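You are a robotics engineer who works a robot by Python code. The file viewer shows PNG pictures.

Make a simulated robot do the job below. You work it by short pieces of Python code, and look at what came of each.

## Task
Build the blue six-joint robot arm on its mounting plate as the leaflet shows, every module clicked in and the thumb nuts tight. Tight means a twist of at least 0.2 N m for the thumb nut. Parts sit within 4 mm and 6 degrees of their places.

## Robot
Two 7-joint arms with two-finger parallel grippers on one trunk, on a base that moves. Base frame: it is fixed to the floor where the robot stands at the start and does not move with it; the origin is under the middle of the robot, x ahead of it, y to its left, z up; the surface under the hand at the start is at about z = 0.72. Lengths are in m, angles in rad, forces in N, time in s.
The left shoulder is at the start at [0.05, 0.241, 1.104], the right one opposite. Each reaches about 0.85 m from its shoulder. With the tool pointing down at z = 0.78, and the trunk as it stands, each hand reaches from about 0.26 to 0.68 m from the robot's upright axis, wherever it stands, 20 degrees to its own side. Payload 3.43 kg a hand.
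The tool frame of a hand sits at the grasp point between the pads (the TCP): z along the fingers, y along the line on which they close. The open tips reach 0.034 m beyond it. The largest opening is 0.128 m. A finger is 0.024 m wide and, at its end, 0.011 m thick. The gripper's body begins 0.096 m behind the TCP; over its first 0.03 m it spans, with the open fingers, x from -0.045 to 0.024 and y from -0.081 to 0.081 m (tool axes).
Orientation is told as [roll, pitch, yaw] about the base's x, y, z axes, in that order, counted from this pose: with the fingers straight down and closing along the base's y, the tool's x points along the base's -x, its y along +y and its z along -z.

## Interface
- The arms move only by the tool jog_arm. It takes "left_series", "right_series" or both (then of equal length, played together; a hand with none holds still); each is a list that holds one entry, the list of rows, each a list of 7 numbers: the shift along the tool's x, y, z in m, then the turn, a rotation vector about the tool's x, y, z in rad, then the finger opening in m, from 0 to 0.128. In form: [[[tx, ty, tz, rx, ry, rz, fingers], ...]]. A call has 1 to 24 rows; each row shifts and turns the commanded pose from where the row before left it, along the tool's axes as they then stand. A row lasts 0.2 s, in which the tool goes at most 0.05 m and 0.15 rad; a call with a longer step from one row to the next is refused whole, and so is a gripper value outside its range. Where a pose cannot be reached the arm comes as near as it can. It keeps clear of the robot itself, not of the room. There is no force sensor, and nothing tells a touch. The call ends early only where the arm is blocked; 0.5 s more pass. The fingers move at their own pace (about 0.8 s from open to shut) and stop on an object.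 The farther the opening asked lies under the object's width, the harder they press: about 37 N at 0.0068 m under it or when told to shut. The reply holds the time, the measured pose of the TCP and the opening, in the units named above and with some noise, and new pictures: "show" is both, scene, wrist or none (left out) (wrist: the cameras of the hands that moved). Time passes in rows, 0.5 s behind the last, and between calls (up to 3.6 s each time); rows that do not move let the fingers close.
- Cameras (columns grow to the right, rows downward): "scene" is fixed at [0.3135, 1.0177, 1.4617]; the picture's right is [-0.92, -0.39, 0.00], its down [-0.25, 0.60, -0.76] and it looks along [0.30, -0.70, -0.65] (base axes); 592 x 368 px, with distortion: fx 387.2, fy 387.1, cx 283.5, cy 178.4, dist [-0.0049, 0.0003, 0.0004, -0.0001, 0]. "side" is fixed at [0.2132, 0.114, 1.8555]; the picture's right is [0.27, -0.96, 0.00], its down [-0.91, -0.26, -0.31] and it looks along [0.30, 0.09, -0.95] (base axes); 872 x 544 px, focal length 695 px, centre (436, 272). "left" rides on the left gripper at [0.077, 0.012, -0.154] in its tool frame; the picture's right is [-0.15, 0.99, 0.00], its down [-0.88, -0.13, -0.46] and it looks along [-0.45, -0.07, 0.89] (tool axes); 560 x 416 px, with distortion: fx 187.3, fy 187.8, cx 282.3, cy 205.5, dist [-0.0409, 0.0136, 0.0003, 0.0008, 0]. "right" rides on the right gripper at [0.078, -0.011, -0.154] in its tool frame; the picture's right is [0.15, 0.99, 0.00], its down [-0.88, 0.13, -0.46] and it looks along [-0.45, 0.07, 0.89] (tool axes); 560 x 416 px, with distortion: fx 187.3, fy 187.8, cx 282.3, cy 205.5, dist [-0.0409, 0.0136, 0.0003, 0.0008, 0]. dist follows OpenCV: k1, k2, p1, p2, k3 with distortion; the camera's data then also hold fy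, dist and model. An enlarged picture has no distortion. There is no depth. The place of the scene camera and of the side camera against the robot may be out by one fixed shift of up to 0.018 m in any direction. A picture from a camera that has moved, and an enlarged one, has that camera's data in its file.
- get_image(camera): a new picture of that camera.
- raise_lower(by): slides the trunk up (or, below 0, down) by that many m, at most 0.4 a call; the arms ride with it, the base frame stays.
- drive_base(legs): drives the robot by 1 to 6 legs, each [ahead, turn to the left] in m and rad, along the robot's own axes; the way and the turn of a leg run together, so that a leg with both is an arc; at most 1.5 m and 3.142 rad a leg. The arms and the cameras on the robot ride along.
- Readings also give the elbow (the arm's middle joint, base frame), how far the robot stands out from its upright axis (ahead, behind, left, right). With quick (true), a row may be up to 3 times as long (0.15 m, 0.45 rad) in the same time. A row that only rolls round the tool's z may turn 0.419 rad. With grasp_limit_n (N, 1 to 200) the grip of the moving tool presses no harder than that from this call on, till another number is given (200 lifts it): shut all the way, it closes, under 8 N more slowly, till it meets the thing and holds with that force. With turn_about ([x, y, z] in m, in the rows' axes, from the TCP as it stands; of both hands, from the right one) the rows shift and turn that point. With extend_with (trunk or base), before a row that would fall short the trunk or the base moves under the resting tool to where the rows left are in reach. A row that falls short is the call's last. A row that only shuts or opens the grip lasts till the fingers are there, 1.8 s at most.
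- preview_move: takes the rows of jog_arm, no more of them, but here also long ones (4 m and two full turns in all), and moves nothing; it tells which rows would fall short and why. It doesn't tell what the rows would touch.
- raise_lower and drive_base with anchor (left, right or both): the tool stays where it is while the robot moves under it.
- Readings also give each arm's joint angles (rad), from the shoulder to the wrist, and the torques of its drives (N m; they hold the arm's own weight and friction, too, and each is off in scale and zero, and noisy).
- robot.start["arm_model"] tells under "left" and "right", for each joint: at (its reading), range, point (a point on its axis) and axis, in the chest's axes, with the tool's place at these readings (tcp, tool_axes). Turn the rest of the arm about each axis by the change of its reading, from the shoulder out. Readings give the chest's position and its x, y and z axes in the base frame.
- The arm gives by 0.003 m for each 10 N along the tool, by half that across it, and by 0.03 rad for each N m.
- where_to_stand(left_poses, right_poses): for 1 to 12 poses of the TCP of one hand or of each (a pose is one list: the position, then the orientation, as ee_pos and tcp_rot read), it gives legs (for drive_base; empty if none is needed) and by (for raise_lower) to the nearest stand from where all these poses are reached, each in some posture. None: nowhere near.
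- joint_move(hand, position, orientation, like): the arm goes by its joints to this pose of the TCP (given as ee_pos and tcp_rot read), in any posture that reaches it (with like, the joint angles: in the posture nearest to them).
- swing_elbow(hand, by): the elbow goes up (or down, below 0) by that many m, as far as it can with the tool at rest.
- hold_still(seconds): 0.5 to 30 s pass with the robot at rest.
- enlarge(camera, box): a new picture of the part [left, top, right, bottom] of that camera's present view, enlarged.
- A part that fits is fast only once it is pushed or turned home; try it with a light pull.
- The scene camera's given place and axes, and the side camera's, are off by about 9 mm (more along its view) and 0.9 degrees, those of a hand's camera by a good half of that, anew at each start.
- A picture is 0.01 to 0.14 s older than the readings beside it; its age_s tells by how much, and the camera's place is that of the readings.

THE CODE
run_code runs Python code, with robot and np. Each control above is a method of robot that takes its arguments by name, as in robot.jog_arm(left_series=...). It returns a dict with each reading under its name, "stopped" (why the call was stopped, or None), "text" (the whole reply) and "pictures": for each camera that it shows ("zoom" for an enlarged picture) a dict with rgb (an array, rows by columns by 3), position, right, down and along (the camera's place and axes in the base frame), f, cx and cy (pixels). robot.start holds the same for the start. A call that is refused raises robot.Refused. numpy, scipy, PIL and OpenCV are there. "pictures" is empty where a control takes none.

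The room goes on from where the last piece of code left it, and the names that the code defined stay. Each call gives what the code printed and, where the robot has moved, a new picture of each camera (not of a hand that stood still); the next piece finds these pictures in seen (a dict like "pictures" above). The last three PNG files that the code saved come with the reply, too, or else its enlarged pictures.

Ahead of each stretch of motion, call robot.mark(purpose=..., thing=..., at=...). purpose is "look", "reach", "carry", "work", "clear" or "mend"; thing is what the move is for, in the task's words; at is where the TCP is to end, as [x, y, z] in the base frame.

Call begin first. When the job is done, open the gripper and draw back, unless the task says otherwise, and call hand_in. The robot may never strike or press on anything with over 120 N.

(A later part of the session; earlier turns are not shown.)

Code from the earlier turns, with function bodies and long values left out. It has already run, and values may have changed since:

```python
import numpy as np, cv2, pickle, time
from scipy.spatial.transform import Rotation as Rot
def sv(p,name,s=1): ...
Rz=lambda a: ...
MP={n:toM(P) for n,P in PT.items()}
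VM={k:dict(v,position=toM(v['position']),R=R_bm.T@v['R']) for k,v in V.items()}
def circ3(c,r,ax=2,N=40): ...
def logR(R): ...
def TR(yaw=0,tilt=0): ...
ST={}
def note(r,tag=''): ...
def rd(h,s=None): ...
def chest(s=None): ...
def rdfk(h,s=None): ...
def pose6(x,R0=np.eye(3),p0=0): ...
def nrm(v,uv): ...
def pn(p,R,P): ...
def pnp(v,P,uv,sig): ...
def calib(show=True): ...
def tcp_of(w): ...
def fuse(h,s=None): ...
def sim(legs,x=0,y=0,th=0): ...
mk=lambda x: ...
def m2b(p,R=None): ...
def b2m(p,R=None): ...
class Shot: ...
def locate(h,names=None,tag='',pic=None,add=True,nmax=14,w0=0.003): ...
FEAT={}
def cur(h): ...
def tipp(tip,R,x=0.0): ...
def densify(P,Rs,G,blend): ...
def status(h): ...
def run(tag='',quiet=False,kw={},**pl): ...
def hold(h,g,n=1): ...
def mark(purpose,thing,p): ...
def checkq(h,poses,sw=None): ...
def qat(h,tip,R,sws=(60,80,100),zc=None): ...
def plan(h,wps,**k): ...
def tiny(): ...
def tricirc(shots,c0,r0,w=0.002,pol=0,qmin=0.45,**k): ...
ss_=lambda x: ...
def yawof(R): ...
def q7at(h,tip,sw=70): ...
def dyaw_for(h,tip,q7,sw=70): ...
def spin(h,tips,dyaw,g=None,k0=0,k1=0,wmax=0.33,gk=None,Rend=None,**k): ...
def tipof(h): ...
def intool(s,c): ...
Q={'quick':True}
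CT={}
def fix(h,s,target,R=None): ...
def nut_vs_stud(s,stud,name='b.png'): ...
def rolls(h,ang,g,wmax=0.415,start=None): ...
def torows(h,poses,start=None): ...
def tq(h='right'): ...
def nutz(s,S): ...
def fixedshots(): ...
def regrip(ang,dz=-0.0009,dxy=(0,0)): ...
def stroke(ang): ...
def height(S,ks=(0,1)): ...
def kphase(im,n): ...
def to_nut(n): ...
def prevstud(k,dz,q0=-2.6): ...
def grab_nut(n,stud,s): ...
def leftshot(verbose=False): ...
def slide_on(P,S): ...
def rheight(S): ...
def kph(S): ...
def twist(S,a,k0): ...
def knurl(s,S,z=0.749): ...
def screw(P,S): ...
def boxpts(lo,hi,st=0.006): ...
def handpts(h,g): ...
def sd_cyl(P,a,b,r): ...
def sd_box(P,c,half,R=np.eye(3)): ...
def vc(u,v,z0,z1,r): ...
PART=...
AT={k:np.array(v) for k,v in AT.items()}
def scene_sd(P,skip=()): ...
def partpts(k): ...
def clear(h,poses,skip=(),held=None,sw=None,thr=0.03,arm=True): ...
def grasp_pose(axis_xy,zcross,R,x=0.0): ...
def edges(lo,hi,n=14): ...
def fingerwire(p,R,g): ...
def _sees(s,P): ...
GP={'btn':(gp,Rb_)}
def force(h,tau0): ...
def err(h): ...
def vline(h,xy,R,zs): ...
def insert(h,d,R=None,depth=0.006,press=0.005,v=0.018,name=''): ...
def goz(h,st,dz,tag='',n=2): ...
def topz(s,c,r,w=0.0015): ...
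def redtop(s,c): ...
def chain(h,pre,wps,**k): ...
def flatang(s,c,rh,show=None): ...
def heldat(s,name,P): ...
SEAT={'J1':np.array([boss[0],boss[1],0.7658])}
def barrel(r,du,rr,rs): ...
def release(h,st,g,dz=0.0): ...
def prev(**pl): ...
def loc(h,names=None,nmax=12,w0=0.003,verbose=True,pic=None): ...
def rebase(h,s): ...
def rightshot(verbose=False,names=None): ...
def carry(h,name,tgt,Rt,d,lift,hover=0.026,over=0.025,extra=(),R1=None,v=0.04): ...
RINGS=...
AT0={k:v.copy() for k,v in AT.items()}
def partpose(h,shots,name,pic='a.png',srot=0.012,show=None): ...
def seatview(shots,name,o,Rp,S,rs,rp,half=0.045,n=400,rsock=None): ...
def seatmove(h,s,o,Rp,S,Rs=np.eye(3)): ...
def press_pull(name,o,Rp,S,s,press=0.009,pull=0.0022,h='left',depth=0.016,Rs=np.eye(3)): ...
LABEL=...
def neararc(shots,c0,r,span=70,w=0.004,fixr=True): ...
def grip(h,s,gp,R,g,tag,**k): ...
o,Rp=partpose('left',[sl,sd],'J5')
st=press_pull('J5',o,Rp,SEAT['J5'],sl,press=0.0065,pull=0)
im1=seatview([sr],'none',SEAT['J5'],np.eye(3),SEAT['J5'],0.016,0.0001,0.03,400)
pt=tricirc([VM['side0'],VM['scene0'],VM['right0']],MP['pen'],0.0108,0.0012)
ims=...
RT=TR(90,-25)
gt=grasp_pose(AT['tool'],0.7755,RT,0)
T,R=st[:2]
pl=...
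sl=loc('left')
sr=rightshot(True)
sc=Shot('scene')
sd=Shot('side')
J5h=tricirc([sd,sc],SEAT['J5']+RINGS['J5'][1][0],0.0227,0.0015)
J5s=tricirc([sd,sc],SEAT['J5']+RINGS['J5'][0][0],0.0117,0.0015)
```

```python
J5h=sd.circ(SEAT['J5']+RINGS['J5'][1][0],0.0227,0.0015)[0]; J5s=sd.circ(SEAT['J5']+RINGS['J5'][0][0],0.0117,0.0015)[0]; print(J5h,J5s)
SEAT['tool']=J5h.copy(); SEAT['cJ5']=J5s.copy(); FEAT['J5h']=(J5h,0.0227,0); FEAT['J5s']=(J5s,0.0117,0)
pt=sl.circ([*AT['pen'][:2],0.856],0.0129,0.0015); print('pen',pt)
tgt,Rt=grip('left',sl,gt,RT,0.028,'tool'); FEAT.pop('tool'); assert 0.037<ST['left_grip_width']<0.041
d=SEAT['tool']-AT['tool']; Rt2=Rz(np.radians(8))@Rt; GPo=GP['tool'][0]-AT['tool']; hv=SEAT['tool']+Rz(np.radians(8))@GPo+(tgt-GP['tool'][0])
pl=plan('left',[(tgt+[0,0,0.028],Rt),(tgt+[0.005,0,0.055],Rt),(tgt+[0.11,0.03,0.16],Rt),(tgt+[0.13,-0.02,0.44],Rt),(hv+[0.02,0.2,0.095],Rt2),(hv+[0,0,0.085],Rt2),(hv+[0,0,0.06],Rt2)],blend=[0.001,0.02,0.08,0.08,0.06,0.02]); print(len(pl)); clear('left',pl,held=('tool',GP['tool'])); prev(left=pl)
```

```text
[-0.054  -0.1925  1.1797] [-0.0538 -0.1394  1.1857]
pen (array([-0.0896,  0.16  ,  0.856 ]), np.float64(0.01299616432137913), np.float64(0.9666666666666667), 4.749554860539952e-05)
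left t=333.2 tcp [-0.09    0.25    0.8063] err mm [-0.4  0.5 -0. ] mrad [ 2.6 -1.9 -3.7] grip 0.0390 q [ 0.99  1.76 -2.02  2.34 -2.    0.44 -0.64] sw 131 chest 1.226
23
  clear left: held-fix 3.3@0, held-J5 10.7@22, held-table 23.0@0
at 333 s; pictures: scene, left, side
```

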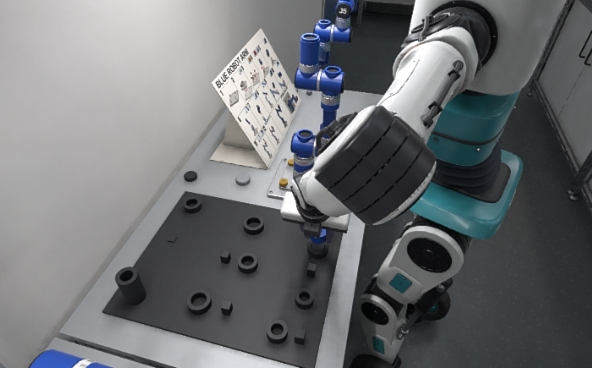

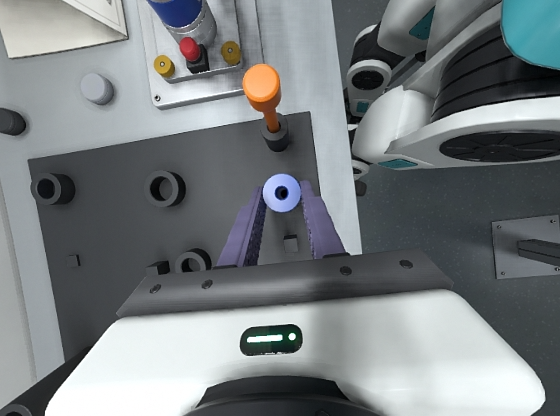

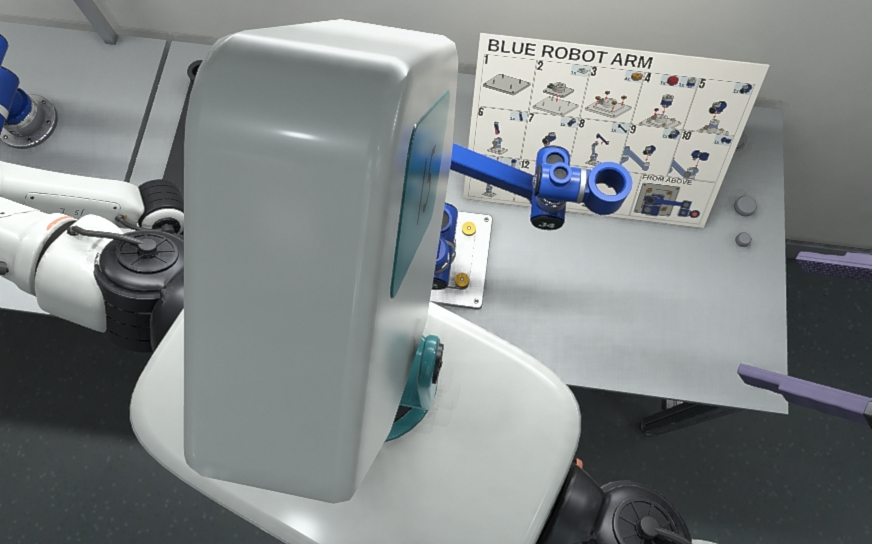

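```python
pre=vline('left',tgt,Rt,tgt[2]+np.array([0.016,0.04]))
pl=chain('left',pre,[(tgt+[0.005,0,0.06],Rt),(tgt+[0.11,0.03,0.17],Rt),(tgt+[0.125,-0.02,0.44],Rt),(hv+[0.02,0.2,0.095],Rt2),(hv+[0,0,0.085],Rt2),(hv+[0,0,0.06],Rt2)],blend=[0.02,0.08,0.08,0.06,0.02],v=0.047); print(len(pl)); clear('left',pl,held=('tool',GP['tool'])); prev(left=pl)
mark('carry','tool sleeve',hv); run('carry tool',left=pl)
sl=loc('left'); sr=rightshot(True); sd=Shot('side'); o,Rp=partpose('left',[sl,sd],'tool')
pts=[o+circ3((0,0,z),r)@Rp.T for z,r in [(.024,.02),(0,.02),(-.05,.015),(-.025,.015)]]+[circ3(SEAT['tool'],.0228),circ3(SEAT['tool'],.0153)]
sv(np.hstack([s_.look(o-[0,0,0.025],0.055,450,pts) for s_ in (sl,sr,sd)]),'a.png')
```

```text
23
  clear left: held-fix -2.2@0, held-J5 10.7@22, held-table 17.5@0
left t=338.2 tcp [-0.057  -0.1777  1.2766] err mm [-0.9  0.6 -1.4] mrad [-0.9 -1.8 -3.1] grip 0.0390 q [ 2.04  0.18 -1.2   1.61 -1.27  1.58  0.5 ] sw 93 chest 1.226
  left J5s:0.1 | tcp [-0.0564 -0.1772  1.2767] vis-read [0.7 0.4 0.1] [ 0.1 -0.1 -0.1]
  right J2s:0.1 s_nr:0.4 nutA:0.2 nutD:0.0 s_fr:0.3 nutC:0.7 | tcp [-0.1821 -0.3906  1.1815] vis-read [ 0.  -0.6 -0.2] [-0.2  0.2 -0.6]
  tool shoulder at [-0.0545 -0.1919  1.2389] turned mrad [ -3.6  -0.1 140.2] slip [-0.1  0.4 -0.   0.   0.  -0. ] ['le 0.04/0.78', 'si -0.19/0.48X'] res 0.0
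at 338 s; pictures: scene, left, side, z.png, a.png
```

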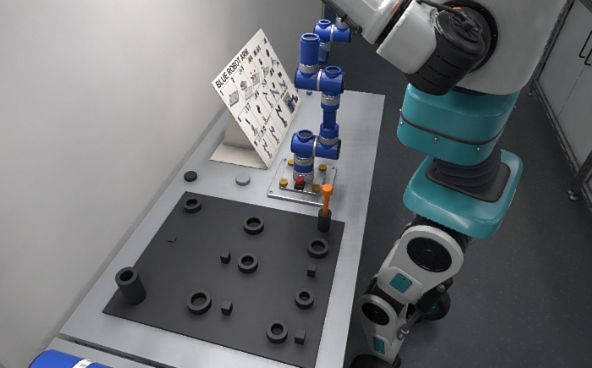

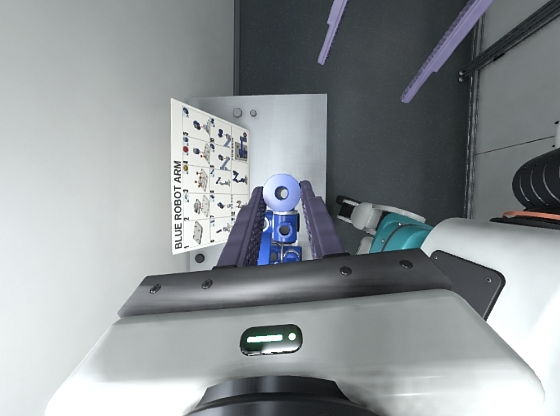

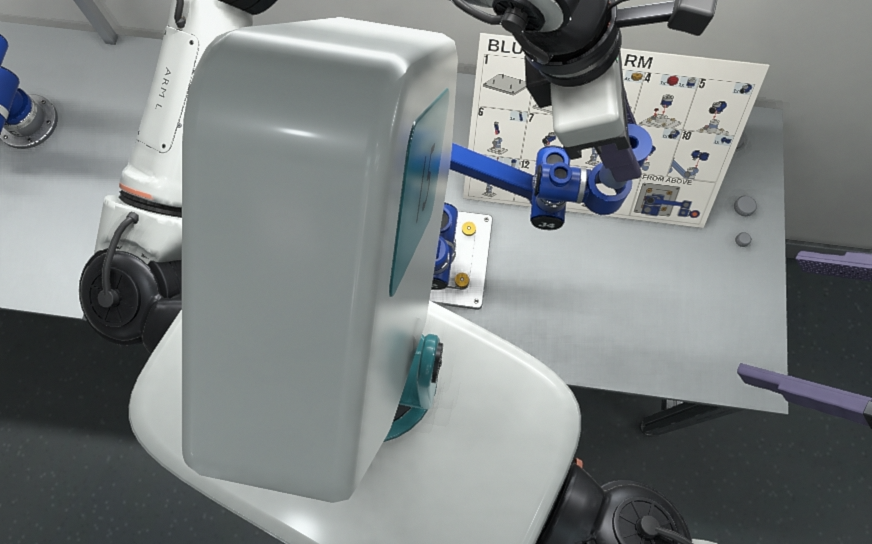

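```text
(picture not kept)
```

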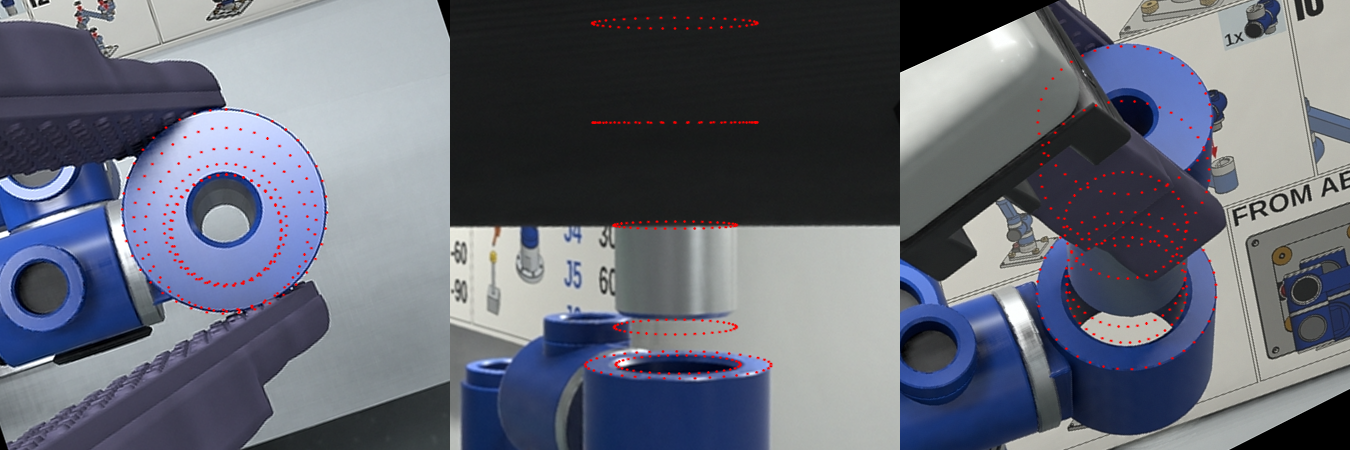

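```python
import glob
import re
src=''.join(open('lib%d.py'%i).read() for i in range(1,17))
def show(*ns):
    for n in ns:
        m=list(re.finditer(r'^def %s\(.*?(?=^\S)'%n,src+'\nX',re.S|re.M))
        print(m[-1].group(0) if m else n+' ??')
show('TR','tipp','plan','run','torows','cur','mark','hold','_grip','grip','checkq','handpts','status')
```

```text
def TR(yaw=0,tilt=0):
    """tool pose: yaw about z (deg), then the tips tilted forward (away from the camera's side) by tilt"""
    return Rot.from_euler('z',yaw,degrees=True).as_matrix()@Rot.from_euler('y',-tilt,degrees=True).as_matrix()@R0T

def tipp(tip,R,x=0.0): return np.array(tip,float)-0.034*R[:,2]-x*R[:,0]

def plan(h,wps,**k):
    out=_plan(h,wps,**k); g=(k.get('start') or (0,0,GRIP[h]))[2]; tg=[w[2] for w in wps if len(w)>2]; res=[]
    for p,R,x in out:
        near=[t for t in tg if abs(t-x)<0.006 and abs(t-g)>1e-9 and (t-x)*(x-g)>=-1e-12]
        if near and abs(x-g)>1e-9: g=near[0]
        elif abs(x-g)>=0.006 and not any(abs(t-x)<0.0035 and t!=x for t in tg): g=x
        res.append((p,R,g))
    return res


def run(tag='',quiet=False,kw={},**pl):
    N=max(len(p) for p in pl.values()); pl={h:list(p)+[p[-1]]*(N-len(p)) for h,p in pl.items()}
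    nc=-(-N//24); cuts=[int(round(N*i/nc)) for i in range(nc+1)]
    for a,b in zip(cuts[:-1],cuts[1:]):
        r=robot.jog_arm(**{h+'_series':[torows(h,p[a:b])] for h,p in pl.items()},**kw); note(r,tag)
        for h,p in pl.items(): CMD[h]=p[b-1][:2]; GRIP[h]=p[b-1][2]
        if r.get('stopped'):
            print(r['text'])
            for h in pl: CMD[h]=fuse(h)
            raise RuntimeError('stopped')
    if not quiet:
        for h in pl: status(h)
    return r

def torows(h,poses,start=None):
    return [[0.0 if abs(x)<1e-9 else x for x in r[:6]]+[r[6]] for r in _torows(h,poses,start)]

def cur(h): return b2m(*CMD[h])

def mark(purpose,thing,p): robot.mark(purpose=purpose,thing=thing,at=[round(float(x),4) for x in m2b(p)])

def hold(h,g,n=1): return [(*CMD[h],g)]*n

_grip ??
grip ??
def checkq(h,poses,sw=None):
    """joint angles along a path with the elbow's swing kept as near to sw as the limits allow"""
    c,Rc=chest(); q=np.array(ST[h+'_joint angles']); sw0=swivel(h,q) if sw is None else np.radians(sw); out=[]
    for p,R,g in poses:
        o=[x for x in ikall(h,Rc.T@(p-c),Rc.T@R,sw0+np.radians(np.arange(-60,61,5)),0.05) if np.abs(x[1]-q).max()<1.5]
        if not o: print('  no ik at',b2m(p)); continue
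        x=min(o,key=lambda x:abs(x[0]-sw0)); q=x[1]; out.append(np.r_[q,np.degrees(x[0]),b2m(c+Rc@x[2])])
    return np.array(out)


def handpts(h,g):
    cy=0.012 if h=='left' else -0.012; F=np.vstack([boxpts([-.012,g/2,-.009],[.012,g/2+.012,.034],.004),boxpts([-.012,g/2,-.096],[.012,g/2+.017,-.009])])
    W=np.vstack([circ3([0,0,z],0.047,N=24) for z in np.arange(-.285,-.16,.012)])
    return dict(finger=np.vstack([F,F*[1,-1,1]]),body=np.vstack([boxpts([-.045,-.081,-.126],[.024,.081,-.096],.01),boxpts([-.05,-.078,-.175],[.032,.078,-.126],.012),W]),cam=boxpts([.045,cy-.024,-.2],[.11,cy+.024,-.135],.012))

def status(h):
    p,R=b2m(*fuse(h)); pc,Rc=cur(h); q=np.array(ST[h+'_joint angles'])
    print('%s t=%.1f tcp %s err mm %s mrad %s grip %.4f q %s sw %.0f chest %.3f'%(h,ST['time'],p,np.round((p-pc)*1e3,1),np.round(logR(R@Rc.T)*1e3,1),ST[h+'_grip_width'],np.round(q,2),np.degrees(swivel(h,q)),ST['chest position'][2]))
at 338 s; pictures: none, as the robot has not moved
```

```python
show('fitcirc','tricirc','look','rectc','prof','circ3','mosaic','sv','topz','neararc','note','vc')
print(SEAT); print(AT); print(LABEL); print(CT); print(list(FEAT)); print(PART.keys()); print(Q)
```

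```text
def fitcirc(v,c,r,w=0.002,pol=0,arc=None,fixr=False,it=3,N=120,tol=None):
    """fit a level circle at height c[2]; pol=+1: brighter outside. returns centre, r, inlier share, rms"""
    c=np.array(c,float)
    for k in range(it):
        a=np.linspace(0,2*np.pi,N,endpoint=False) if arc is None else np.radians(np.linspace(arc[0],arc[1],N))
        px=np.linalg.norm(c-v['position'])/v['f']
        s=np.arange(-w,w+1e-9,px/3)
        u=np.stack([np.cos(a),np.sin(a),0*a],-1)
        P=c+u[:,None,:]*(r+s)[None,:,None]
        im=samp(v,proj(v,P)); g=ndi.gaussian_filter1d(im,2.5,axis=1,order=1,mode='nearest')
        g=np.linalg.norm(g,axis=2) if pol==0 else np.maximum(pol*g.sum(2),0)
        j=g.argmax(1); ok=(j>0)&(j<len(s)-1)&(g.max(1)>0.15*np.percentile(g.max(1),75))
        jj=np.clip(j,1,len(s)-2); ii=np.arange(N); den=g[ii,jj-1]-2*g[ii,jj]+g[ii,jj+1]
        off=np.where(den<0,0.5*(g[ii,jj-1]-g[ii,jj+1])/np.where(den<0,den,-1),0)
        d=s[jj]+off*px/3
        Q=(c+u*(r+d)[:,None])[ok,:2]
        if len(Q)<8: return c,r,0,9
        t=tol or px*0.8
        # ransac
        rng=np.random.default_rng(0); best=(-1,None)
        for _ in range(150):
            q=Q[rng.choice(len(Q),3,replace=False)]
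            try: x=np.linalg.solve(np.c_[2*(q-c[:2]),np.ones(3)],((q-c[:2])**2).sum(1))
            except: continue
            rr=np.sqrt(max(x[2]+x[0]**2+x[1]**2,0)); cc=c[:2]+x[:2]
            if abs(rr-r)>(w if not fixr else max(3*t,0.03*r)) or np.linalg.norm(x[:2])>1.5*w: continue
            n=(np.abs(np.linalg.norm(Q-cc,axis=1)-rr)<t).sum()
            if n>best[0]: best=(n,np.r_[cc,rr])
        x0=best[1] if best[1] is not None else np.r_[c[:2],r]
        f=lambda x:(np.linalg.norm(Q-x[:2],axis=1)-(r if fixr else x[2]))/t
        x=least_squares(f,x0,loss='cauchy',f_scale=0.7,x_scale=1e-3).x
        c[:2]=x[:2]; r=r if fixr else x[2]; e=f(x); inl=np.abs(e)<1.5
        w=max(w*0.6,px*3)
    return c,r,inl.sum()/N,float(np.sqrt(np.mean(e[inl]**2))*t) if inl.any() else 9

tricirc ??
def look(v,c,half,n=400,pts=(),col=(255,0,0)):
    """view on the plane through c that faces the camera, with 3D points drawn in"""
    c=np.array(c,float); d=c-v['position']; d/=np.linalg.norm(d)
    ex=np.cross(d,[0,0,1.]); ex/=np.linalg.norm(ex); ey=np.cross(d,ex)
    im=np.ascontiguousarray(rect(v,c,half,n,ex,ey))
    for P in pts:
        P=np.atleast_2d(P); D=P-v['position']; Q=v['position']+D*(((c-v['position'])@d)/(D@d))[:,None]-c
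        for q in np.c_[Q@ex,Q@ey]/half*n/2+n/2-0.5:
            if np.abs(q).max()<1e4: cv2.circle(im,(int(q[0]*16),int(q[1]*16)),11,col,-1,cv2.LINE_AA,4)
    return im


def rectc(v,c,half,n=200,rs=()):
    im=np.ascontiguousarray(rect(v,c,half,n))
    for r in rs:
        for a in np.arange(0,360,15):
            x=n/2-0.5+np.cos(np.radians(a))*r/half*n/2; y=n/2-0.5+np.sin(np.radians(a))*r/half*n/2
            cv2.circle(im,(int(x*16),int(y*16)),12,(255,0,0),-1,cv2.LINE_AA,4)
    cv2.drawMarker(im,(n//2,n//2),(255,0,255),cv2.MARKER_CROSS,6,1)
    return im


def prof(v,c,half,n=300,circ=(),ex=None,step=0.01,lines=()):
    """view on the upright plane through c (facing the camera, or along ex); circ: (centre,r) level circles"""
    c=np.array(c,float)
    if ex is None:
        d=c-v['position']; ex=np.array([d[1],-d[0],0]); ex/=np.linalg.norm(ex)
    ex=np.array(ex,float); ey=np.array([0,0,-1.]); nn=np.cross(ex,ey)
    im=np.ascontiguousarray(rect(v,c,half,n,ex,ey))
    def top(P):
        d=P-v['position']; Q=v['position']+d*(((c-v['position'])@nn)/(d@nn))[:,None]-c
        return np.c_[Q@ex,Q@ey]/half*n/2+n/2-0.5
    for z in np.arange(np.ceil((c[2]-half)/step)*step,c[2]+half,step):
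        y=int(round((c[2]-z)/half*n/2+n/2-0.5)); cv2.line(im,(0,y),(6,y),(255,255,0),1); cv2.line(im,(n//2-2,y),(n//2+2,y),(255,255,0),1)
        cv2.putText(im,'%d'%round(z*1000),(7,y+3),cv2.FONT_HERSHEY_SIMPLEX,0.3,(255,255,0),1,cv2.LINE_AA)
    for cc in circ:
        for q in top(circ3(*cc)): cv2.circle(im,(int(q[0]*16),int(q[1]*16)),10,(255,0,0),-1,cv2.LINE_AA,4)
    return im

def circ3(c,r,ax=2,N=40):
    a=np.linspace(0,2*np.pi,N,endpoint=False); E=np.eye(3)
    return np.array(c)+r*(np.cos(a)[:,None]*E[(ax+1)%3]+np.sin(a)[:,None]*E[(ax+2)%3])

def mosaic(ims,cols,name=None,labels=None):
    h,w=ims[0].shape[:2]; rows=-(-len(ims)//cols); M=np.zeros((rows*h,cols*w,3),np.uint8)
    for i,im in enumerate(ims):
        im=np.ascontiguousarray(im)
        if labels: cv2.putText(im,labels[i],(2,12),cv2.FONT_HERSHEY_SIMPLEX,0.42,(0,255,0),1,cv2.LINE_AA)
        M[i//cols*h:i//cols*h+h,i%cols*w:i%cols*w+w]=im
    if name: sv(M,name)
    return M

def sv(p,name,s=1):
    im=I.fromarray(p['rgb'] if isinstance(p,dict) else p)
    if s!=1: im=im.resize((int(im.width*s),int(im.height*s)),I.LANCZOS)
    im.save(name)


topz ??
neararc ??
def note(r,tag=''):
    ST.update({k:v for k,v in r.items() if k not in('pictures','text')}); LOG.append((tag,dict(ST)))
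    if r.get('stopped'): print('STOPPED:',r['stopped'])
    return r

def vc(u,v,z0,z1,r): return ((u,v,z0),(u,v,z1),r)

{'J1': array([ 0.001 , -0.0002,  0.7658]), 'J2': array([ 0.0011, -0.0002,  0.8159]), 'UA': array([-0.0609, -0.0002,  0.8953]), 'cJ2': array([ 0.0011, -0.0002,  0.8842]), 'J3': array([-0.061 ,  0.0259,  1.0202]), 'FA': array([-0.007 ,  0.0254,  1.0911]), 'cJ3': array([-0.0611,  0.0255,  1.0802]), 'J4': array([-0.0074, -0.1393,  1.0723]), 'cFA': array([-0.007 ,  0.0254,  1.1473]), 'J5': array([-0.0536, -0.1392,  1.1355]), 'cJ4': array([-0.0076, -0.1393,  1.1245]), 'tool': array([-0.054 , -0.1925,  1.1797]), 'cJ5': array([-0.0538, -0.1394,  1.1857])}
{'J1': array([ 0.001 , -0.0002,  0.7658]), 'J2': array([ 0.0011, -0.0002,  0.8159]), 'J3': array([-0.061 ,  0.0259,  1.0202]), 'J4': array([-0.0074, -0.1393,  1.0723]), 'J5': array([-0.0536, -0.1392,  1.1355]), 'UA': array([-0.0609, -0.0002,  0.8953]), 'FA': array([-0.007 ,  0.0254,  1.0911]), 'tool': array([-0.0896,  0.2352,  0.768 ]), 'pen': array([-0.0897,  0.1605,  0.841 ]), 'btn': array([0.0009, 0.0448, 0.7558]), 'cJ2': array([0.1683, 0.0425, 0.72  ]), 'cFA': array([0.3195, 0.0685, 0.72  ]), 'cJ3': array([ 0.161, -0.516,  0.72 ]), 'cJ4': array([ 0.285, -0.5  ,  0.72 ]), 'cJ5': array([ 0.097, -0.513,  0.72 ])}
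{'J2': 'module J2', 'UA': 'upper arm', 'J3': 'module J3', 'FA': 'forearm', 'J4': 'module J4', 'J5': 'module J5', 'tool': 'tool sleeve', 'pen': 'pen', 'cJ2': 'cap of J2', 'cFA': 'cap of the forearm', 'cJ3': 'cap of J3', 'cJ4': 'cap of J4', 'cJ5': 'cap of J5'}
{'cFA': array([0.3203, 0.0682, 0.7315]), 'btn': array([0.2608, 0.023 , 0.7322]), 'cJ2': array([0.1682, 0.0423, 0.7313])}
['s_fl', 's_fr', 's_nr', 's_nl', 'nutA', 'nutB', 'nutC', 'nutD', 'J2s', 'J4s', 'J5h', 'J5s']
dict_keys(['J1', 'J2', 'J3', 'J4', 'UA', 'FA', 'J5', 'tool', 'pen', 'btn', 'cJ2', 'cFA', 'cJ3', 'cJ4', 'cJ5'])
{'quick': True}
at 338 s; pictures: none, as the robot has not moved
```

```python
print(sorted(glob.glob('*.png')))
show('seatview'); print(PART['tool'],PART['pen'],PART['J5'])
print(o,logR(Rp)); status('left'); status('right')
a=robot.get_image(camera='side')['pictures']['side']; sv(a,'a.png')
b=robot.get_image(camera='left')['pictures']['left']; c=robot.get_image(camera='right')['pictures']['right']; sv(np.hstack([b['rgb'],c['rgb']]),'b.png')
```

```text
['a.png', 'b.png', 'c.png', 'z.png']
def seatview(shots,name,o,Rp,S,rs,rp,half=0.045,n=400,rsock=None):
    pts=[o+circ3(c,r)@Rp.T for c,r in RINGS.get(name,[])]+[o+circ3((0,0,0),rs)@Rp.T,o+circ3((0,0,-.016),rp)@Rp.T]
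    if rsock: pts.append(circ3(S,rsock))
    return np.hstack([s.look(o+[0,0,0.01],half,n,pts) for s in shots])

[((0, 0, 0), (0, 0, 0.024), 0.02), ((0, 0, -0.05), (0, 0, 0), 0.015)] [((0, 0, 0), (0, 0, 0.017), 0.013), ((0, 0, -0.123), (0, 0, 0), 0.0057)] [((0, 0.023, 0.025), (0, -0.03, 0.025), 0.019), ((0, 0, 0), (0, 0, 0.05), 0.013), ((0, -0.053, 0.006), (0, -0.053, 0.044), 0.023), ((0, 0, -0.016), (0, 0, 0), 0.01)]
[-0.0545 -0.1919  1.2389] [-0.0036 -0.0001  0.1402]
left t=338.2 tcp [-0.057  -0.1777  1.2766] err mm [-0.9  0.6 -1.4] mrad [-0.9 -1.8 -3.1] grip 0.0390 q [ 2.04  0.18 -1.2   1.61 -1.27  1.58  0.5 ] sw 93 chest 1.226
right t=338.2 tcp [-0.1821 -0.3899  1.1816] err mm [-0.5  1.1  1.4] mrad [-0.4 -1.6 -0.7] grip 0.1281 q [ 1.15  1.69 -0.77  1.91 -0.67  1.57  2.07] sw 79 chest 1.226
at 338 s; pictures: a.png, b.png
```

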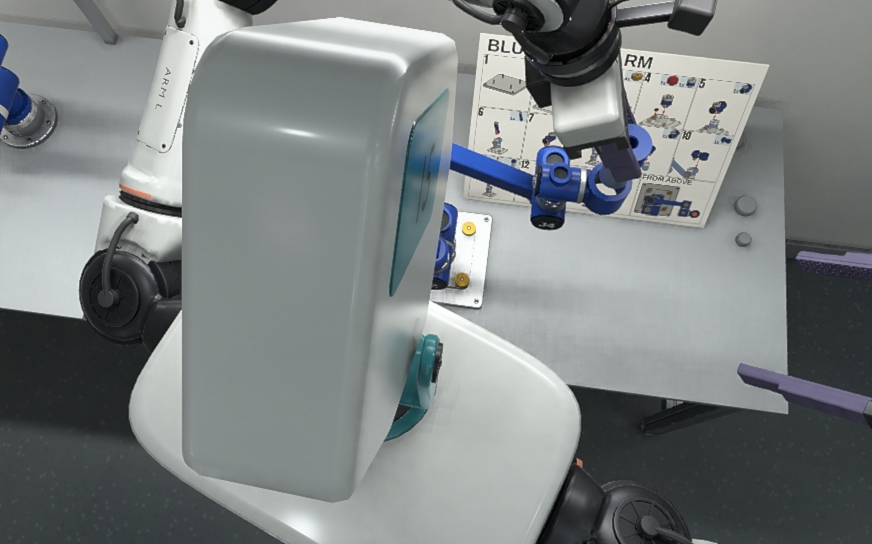

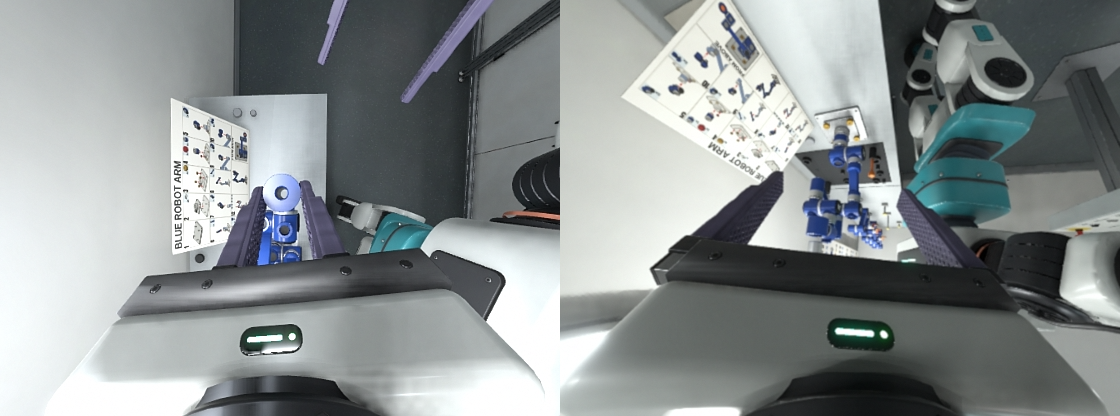

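```python
h='left'
d,R=seatmove(h,sl,o,Rp,SEAT['tool'],Rot.from_euler('z',0.14).as_matrix()); print(d)
mark('work','tool sleeve',cur(h)[0]+d)
pc,Rc=cur(h); T=pc+d; e0=err(h); tau=np.array(ST[h+'_joint torques']); st=(T,R,e0,tau)
ps=vline(h,T,R,T[2]+np.array([0.055,0.051,0.047,0.043,0.039,0.035]))
run('sleeve in',left=ps); print(np.round((err(h)-e0)*1e3,1),np.round(force(h,tau),1))
if abs((err(h)-e0)[2])<0.002:
    ps=vline(h,T,R,T[2]+np.array([0.029,0.022,0.015,0.009,0.0045,0,-0.003,-0.006]))
    run('sleeve press',left=ps); print(np.round((err(h)-e0)*1e3,1),np.round(force(h,tau),1),'hand from seat',(err(h)-e0)[2]-0.006)
sr=rightshot(); sd=Shot('side'); sl2=Shot('left'); S=SEAT['tool']
sv(np.hstack([s.look(S+[0,0,0.0],0.05,400,[circ3(S+[0,0,.024],.0198),circ3(S,.0198)]) for s in (sl2,sr,sd)]),'a.png'); tiny()
```

```text
[ 0.0006 -0.0008 -0.0592]
left t=339.7 tcp [-0.0566 -0.1786  1.2539] err mm [-1.1  0.5  0.1] mrad [-4.4 -2.4 -3.1] grip 0.0390 q [ 2.    0.19 -1.22  1.67 -1.31  1.55  0.52] sw 93 chest 1.226
[-0.1 -0.1  1.5] [ 0.5 -0.6 -0.6]
left t=341.5 tcp [-0.0558 -0.1785  1.2162] err mm [-0.3  0.6  3.4] mrad [-6.4 -4.5 -0.4] grip 0.0390 q [ 1.94  0.22 -1.27  1.76 -1.37  1.48  0.56] sw 93 chest 1.226
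[ 0.6 -0.1  4.7] [-1.   0.7 -6.2] hand from seat -0.0012620217060932363
at 342 s; pictures: scene, left, side, a.png, z.png
```

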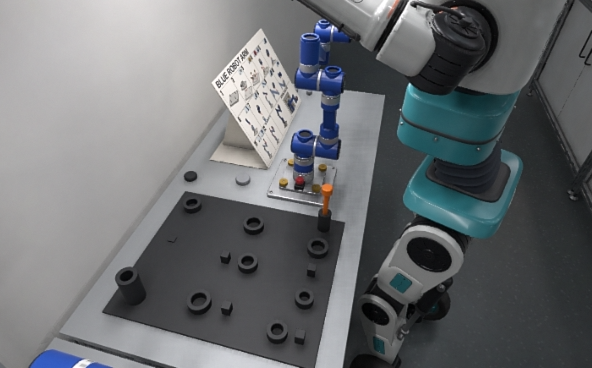

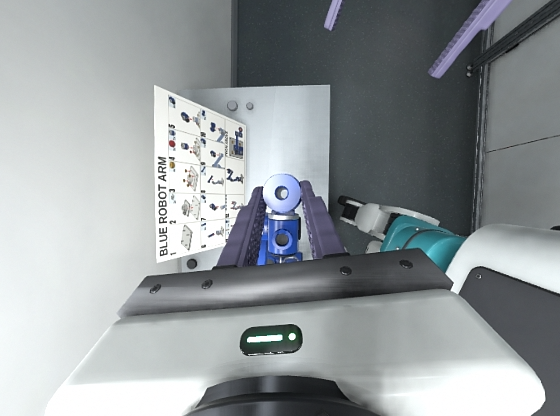

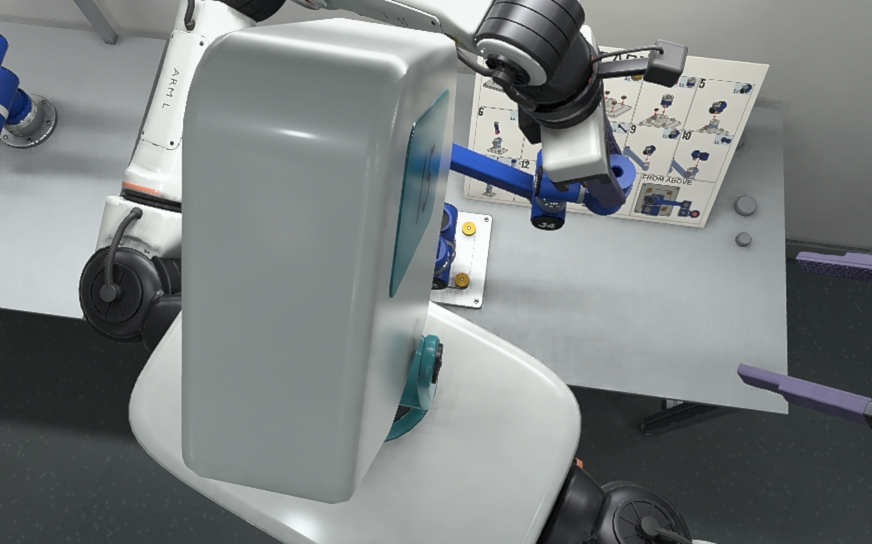

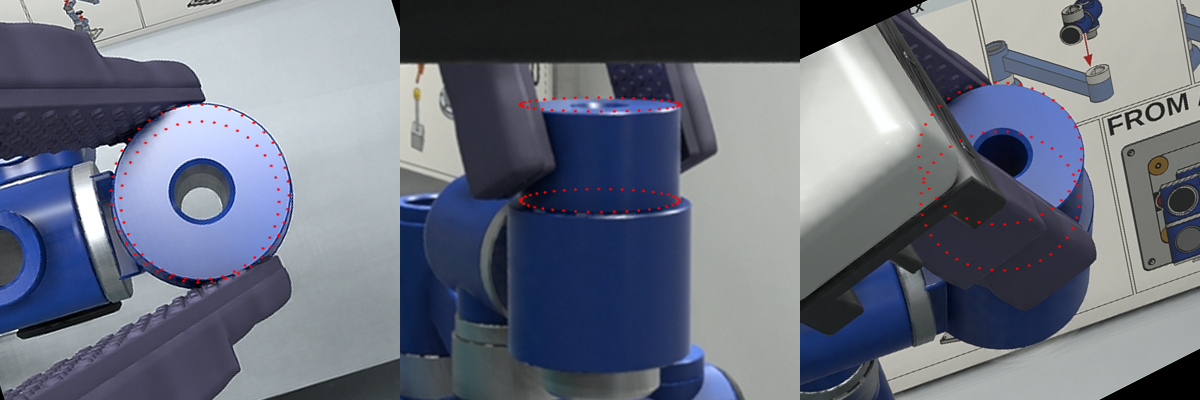

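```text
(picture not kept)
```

```python
mark('work','tool sleeve',T+[0,0,0.002])
goz('left',st,0.0022,'pull',3)
sr=rightshot(); S=SEAT['tool']
sv(np.hstack([sr.look(S+[0,0,0.0],0.03,500,[circ3(S+[0,0,.024],.0198)]),sr.look(S+[0,0,-0.03],0.04,500)]),'a.png'); tiny()
```

```text
pull dz 2.2: tcp at -0.7 mm from seat, err change mm [-0.2  0.8 -2.9] force [-1.2 -4.1  4.9] grip 0.039
at 342 s; pictures: scene, side, a.png, z.png
```

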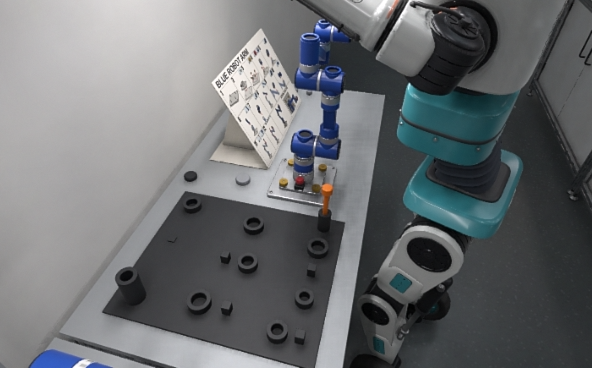

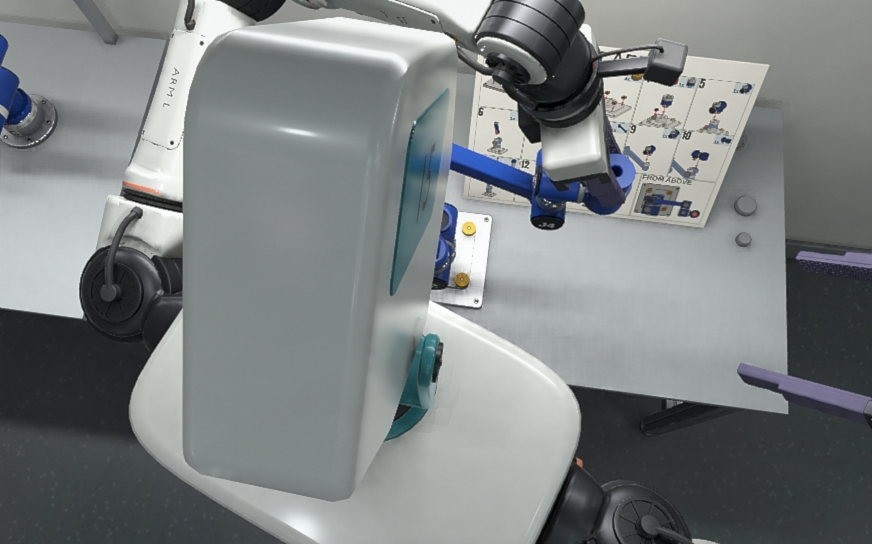

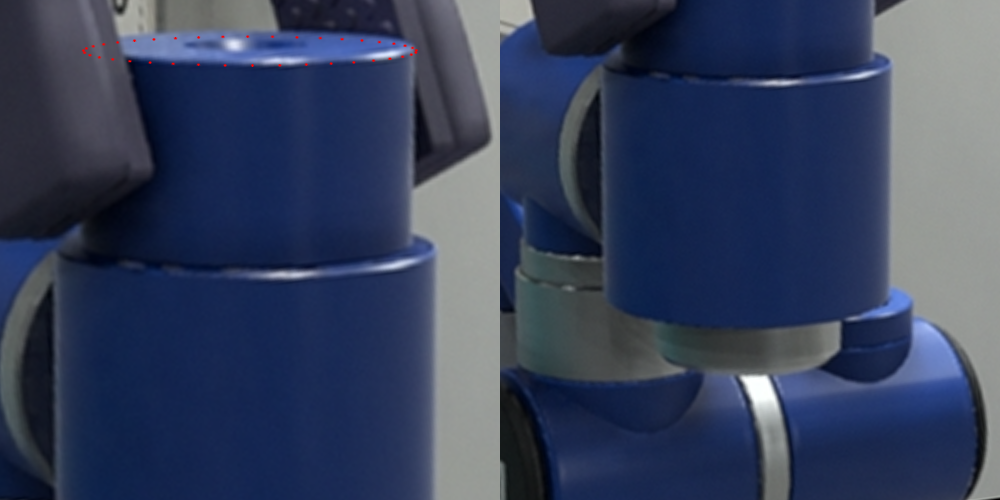

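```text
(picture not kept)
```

```python
AT['tool']=SEAT['tool'].copy(); PART['tool']=[((0,0,0),(0,0,0.024),0.02),((0,0,-0.047),(0,0,0),0.015)]
SEAT['pen']=SEAT['tool']+[0,0,0.024]
sc=Shot('scene'); P=AT['pen']
ims=[sc.prof(P+[0,0,-0.03],0.06,500,circ=[(P,.013),(P+[0,0,.017],.013),(P+[0,0,-.068],.0057)]), sr.prof(P+[0,0,-0.03],0.06,500,circ=[(P,.013),(P+[0,0,.017],.013),(P+[0,0,-.068],.0057)])]
sv(np.hstack(ims),'a.png'); tiny()
for yaw,tilt in [(70,-42),(70,-35),(60,-35),(80,-42)]:
    print(yaw,tilt); R=TR(yaw,tilt)
    for z in (0.848,0.92,1.0): qat('left',[-0.0896,0.160,z],R,(60,90))
for yaw,tilt in [(100,-42),(110,-42),(100,-35),(110,-35)]:
    print(yaw,tilt); R=TR(yaw,tilt)
    for z in (1.345,1.21): qat('left',[-0.054,-0.1925,z],R,(60,90))
```

```text
70 -42
   sw 60 [(array([-0.63,  0.69,  0.4 ,  2.28, -1.64,  1.55, -1.33]), array([-0.29,  0.47,  1.02]))]
   sw 90 [(array([-0.92,  1.12,  0.39,  2.28, -1.43,  1.07, -1.35]), array([-0.23,  0.54,  1.13]))]
   sw 60 [(array([-0.62,  0.79,  0.57,  2.41, -1.45,  1.62, -1.15]), array([-0.27,  0.49,  1.04]))]
   sw 90 [(array([-1.17,  1.17,  0.83,  2.41, -1.26,  1.13, -1.25]), array([-0.23,  0.54,  1.17]))]
   sw 60 [(array([-0.56,  0.95,  0.78,  2.48, -1.18,  1.65, -0.93]), array([-0.23,  0.51,  1.07]))]
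   sw 90 [(array([ 1.65,  1.95, -1.73,  2.48, -0.99,  1.2 , -1.17]), array([-0.23,  0.55,  1.21]))]
70 -35
   sw 60 [(array([-0.61,  0.73,  0.35,  2.37, -1.76,  1.55, -1.2 ]), array([-0.28,  0.48,  1.03]))]
   sw 90 [(array([-0.91,  1.18,  0.38,  2.37, -1.59,  1.06, -1.15]), array([-0.22,  0.54,  1.14]))]
   sw 60 [(array([-0.57,  0.84,  0.52,  2.49, -1.54,  1.63, -1.01]), array([-0.25,  0.49,  1.04]))]
   sw 90 [(array([-1.19,  1.23,  0.89,  2.49, -1.38,  1.14, -1.07]), array([-0.21,  0.55,  1.18]))]
   sw 60 []
   sw 90 []
60 -35
   sw 60 [(array([-0.49,  0.8 ,  0.25,  2.31, -1.7 ,  1.61, -1.29]), array([-0.24,  0.48,  1.02]))]
   sw 90 [(array([-0.69,  1.27,  0.2 ,  2.31, -1.51,  1.13, -1.28]), array([-0.18,  0.53,  1.14]))]
   sw 60 [(array([-0.43,  0.91,  0.4 ,  2.42, -1.49,  1.69, -1.11]), array([-0.22,  0.49,  1.04]))]
   sw 90 [(array([-1.03,  1.33,  0.75,  2.42, -1.31,  1.2 , -1.2 ]), array([-0.18,  0.54,  1.18]))]
   sw 60 [(array([-0.29,  1.07,  0.54,  2.47, -1.19,  1.73, -0.91]), array([-0.17,  0.51,  1.08]))]
   sw 90 [(array([ 1.57,  1.78, -1.56,  2.47, -1.02,  1.28, -1.13]), array([-0.18,  0.54,  1.22]))]
80 -42
   sw 60 [(array([-0.74,  0.59,  0.48,  2.35, -1.7 ,  1.48, -1.26]), array([-0.33,  0.46,  1.02]))]
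   sw 90 [(array([-1.05,  1.01,  0.48,  2.35, -1.52,  0.99, -1.24]), array([-0.27,  0.53,  1.13]))]
   sw 60 [(array([-0.73,  0.69,  0.66,  2.49, -1.51,  1.55, -1.06]), array([-0.31,  0.48,  1.04]))]
   sw 90 [(array([-1.26,  1.05,  0.88,  2.49, -1.34,  1.06, -1.14]), array([-0.27,  0.54,  1.16]))]
   sw 60 []
   sw 90 []
100 -42
   sw 60 [(array([ 1.83,  0.05, -0.67,  1.66, -1.65,  1.85,  0.59]), array([0.03, 0.14, 1.32]))]
   sw 90 [(array([ 2.13,  0.29, -1.08,  1.66, -1.31,  1.47,  0.55]), array([0.02, 0.22, 1.39]))]
   sw 60 [(array([ 1.51,  0.16, -0.81,  2.03, -1.82,  1.73,  0.68]), array([0.06, 0.16, 1.21]))]
   sw 90 [(array([ 1.89,  0.39, -1.21,  2.03, -1.55,  1.29,  0.73]), array([0.05, 0.24, 1.32]))]
110 -42
   sw 60 [(array([ 1.83, -0.04, -0.63,  1.68, -1.79,  1.98,  0.76]), array([0.02, 0.11, 1.32]))]
   sw 90 [(array([ 2.11,  0.22, -1.02,  1.68, -1.44,  1.59,  0.78]), array([0.01, 0.2 , 1.39]))]
   sw 60 [(array([ 1.51,  0.06, -0.81,  2.06, -1.94,  1.87,  0.87]), array([0.05, 0.14, 1.21]))]
   sw 90 [(array([ 1.88,  0.31, -1.17,  2.06, -1.67,  1.43,  0.97]), array([0.05, 0.21, 1.32]))]
100 -35
   sw 60 [(array([ 1.89, -0.03, -0.66,  1.5 , -1.64,  1.96,  0.54]), array([0.02, 0.12, 1.33]))]
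   sw 90 [(array([ 2.15,  0.2 , -1.08,  1.5 , -1.26,  1.6 ,  0.5 ]), array([0.01, 0.19, 1.4 ]))]
   sw 60 [(array([ 1.56,  0.08, -0.81,  1.9 , -1.76,  1.83,  0.65]), array([0.05, 0.14, 1.23]))]
   sw 90 [(array([ 1.92,  0.31, -1.2 ,  1.9 , -1.46,  1.4 ,  0.67]), array([0.04, 0.21, 1.33]))]
110 -35
   sw 60 [(array([ 1.89, -0.1 , -0.63,  1.52, -1.75,  2.05,  0.71]), array([0.01, 0.1 , 1.33]))]
   sw 90 [(array([ 2.15,  0.14, -1.03,  1.52, -1.38,  1.69,  0.71]), array([0.  , 0.18, 1.4 ]))]
   sw 60 [(array([ 1.56,  0.01, -0.81,  1.93, -1.86,  1.94,  0.84]), array([0.04, 0.12, 1.23]))]
   sw 90 [(array([ 1.91,  0.24, -1.16,  1.93, -1.56,  1.51,  0.9 ]), array([0.04, 0.19, 1.33]))]
at 342 s; pictures: a.png, z.png
```

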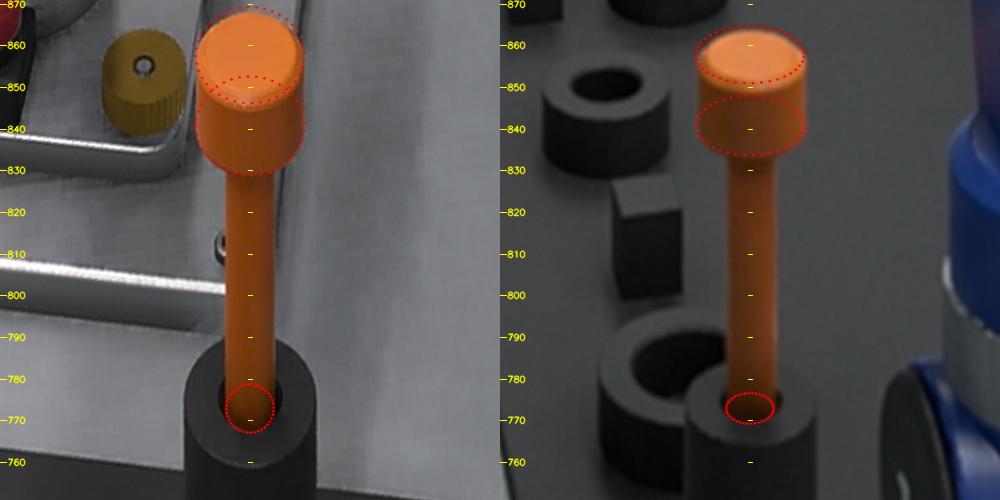

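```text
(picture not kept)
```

```python
show('_plan')
Rg=TR(70,-40); gp=grasp_pose(AT['pen'][:2],0.8465,Rg,-0.005); print(gp)
T,R,e0,tau=st
pre=release('left',st,0.058,0.0003)
wp=[(T-0.04*R[:,2],R),([-0.02,-0.01,1.27],TR(88,-32)),([0.0,0.17,1.13],TR(74,-40)),(gp-0.075*Rg[:,2]+[0,0,0.01],Rg,0.05),(gp-0.04*Rg[:,2],Rg,0.05)]
ps=chain('left',pre,wp,blend=[0.02,0.08,0.08,0.03],v=0.045); print(len(ps))
prev(left=ps); clear('left',ps[2:],skip=('tool',)); print(np.round(checkq('left',ps,75),2))
```

```text
_plan ??
[-0.0835  0.1774  0.8758]
19
  clear left: finger-J5 25.9@0, finger-FA 29.4@7, finger-pen 29.8@16
[[ 1.73  0.11 -1.03  1.75 -1.55  1.73  0.59 75.    0.05  0.15  1.28]
 [ 1.73  0.11 -1.03  1.75 -1.55  1.73  0.59 75.    0.05  0.15  1.28]
 [ 1.77  0.12 -1.    1.73 -1.51  1.76  0.59 75.    0.05  0.15  1.29]
 [ 1.81  0.21 -0.97  1.78 -1.43  1.76  0.56 75.    0.05  0.18  1.3 ]
 [ 1.82  0.38 -0.97  1.88 -1.32  1.7   0.48 75.    0.05  0.24  1.3 ]
 [ 1.84  0.57 -0.98  1.96 -1.21  1.64  0.36 75.    0.05  0.29  1.3 ]
 [ 1.86  0.77 -1.02  2.04 -1.1   1.56  0.21 75.    0.03  0.35  1.3 ]
 [ 1.87  0.97 -1.09  2.11 -1.01  1.49  0.03 75.    0.01  0.41  1.29]
 [ 1.85  1.16 -1.15  2.18 -0.94  1.44 -0.15 75.   -0.02  0.45  1.27]
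 [ 1.79  1.33 -1.18  2.22 -0.9   1.41 -0.35 75.   -0.06  0.49  1.25]
 [ 1.5   1.48 -0.99  2.24 -0.88  1.41 -0.56 75.   -0.09  0.51  1.23]
 [ 2.81  1.65 -2.4   2.26 -0.89  1.43 -0.73 75.   -0.13  0.53  1.21]
 [ 2.4   1.76 -2.09  2.28 -0.94  1.45 -0.87 75.   -0.16  0.54  1.18]
 [ 2.32  1.87 -2.12  2.31 -1.02  1.45 -0.98 75.   -0.19  0.54  1.16]
 [ 2.29  1.98 -2.2   2.34 -1.12  1.46 -1.08 75.   -0.21  0.54  1.14]
 [ 2.27  2.09 -2.29  2.34 -1.22  1.46 -1.18 75.   -0.24  0.53  1.12]
 [ 2.27  2.18 -2.4   2.33 -1.33  1.46 -1.28 75.   -0.26  0.53  1.1 ]
 [ 2.22  2.14 -2.49  2.33 -1.38  1.34 -1.31 80.   -0.26  0.53  1.11]
 [ 2.06  2.02 -2.48  2.32 -1.35  1.15 -1.34 90.   -0.24  0.54  1.15]]
at 342 s; pictures: scene, side
```

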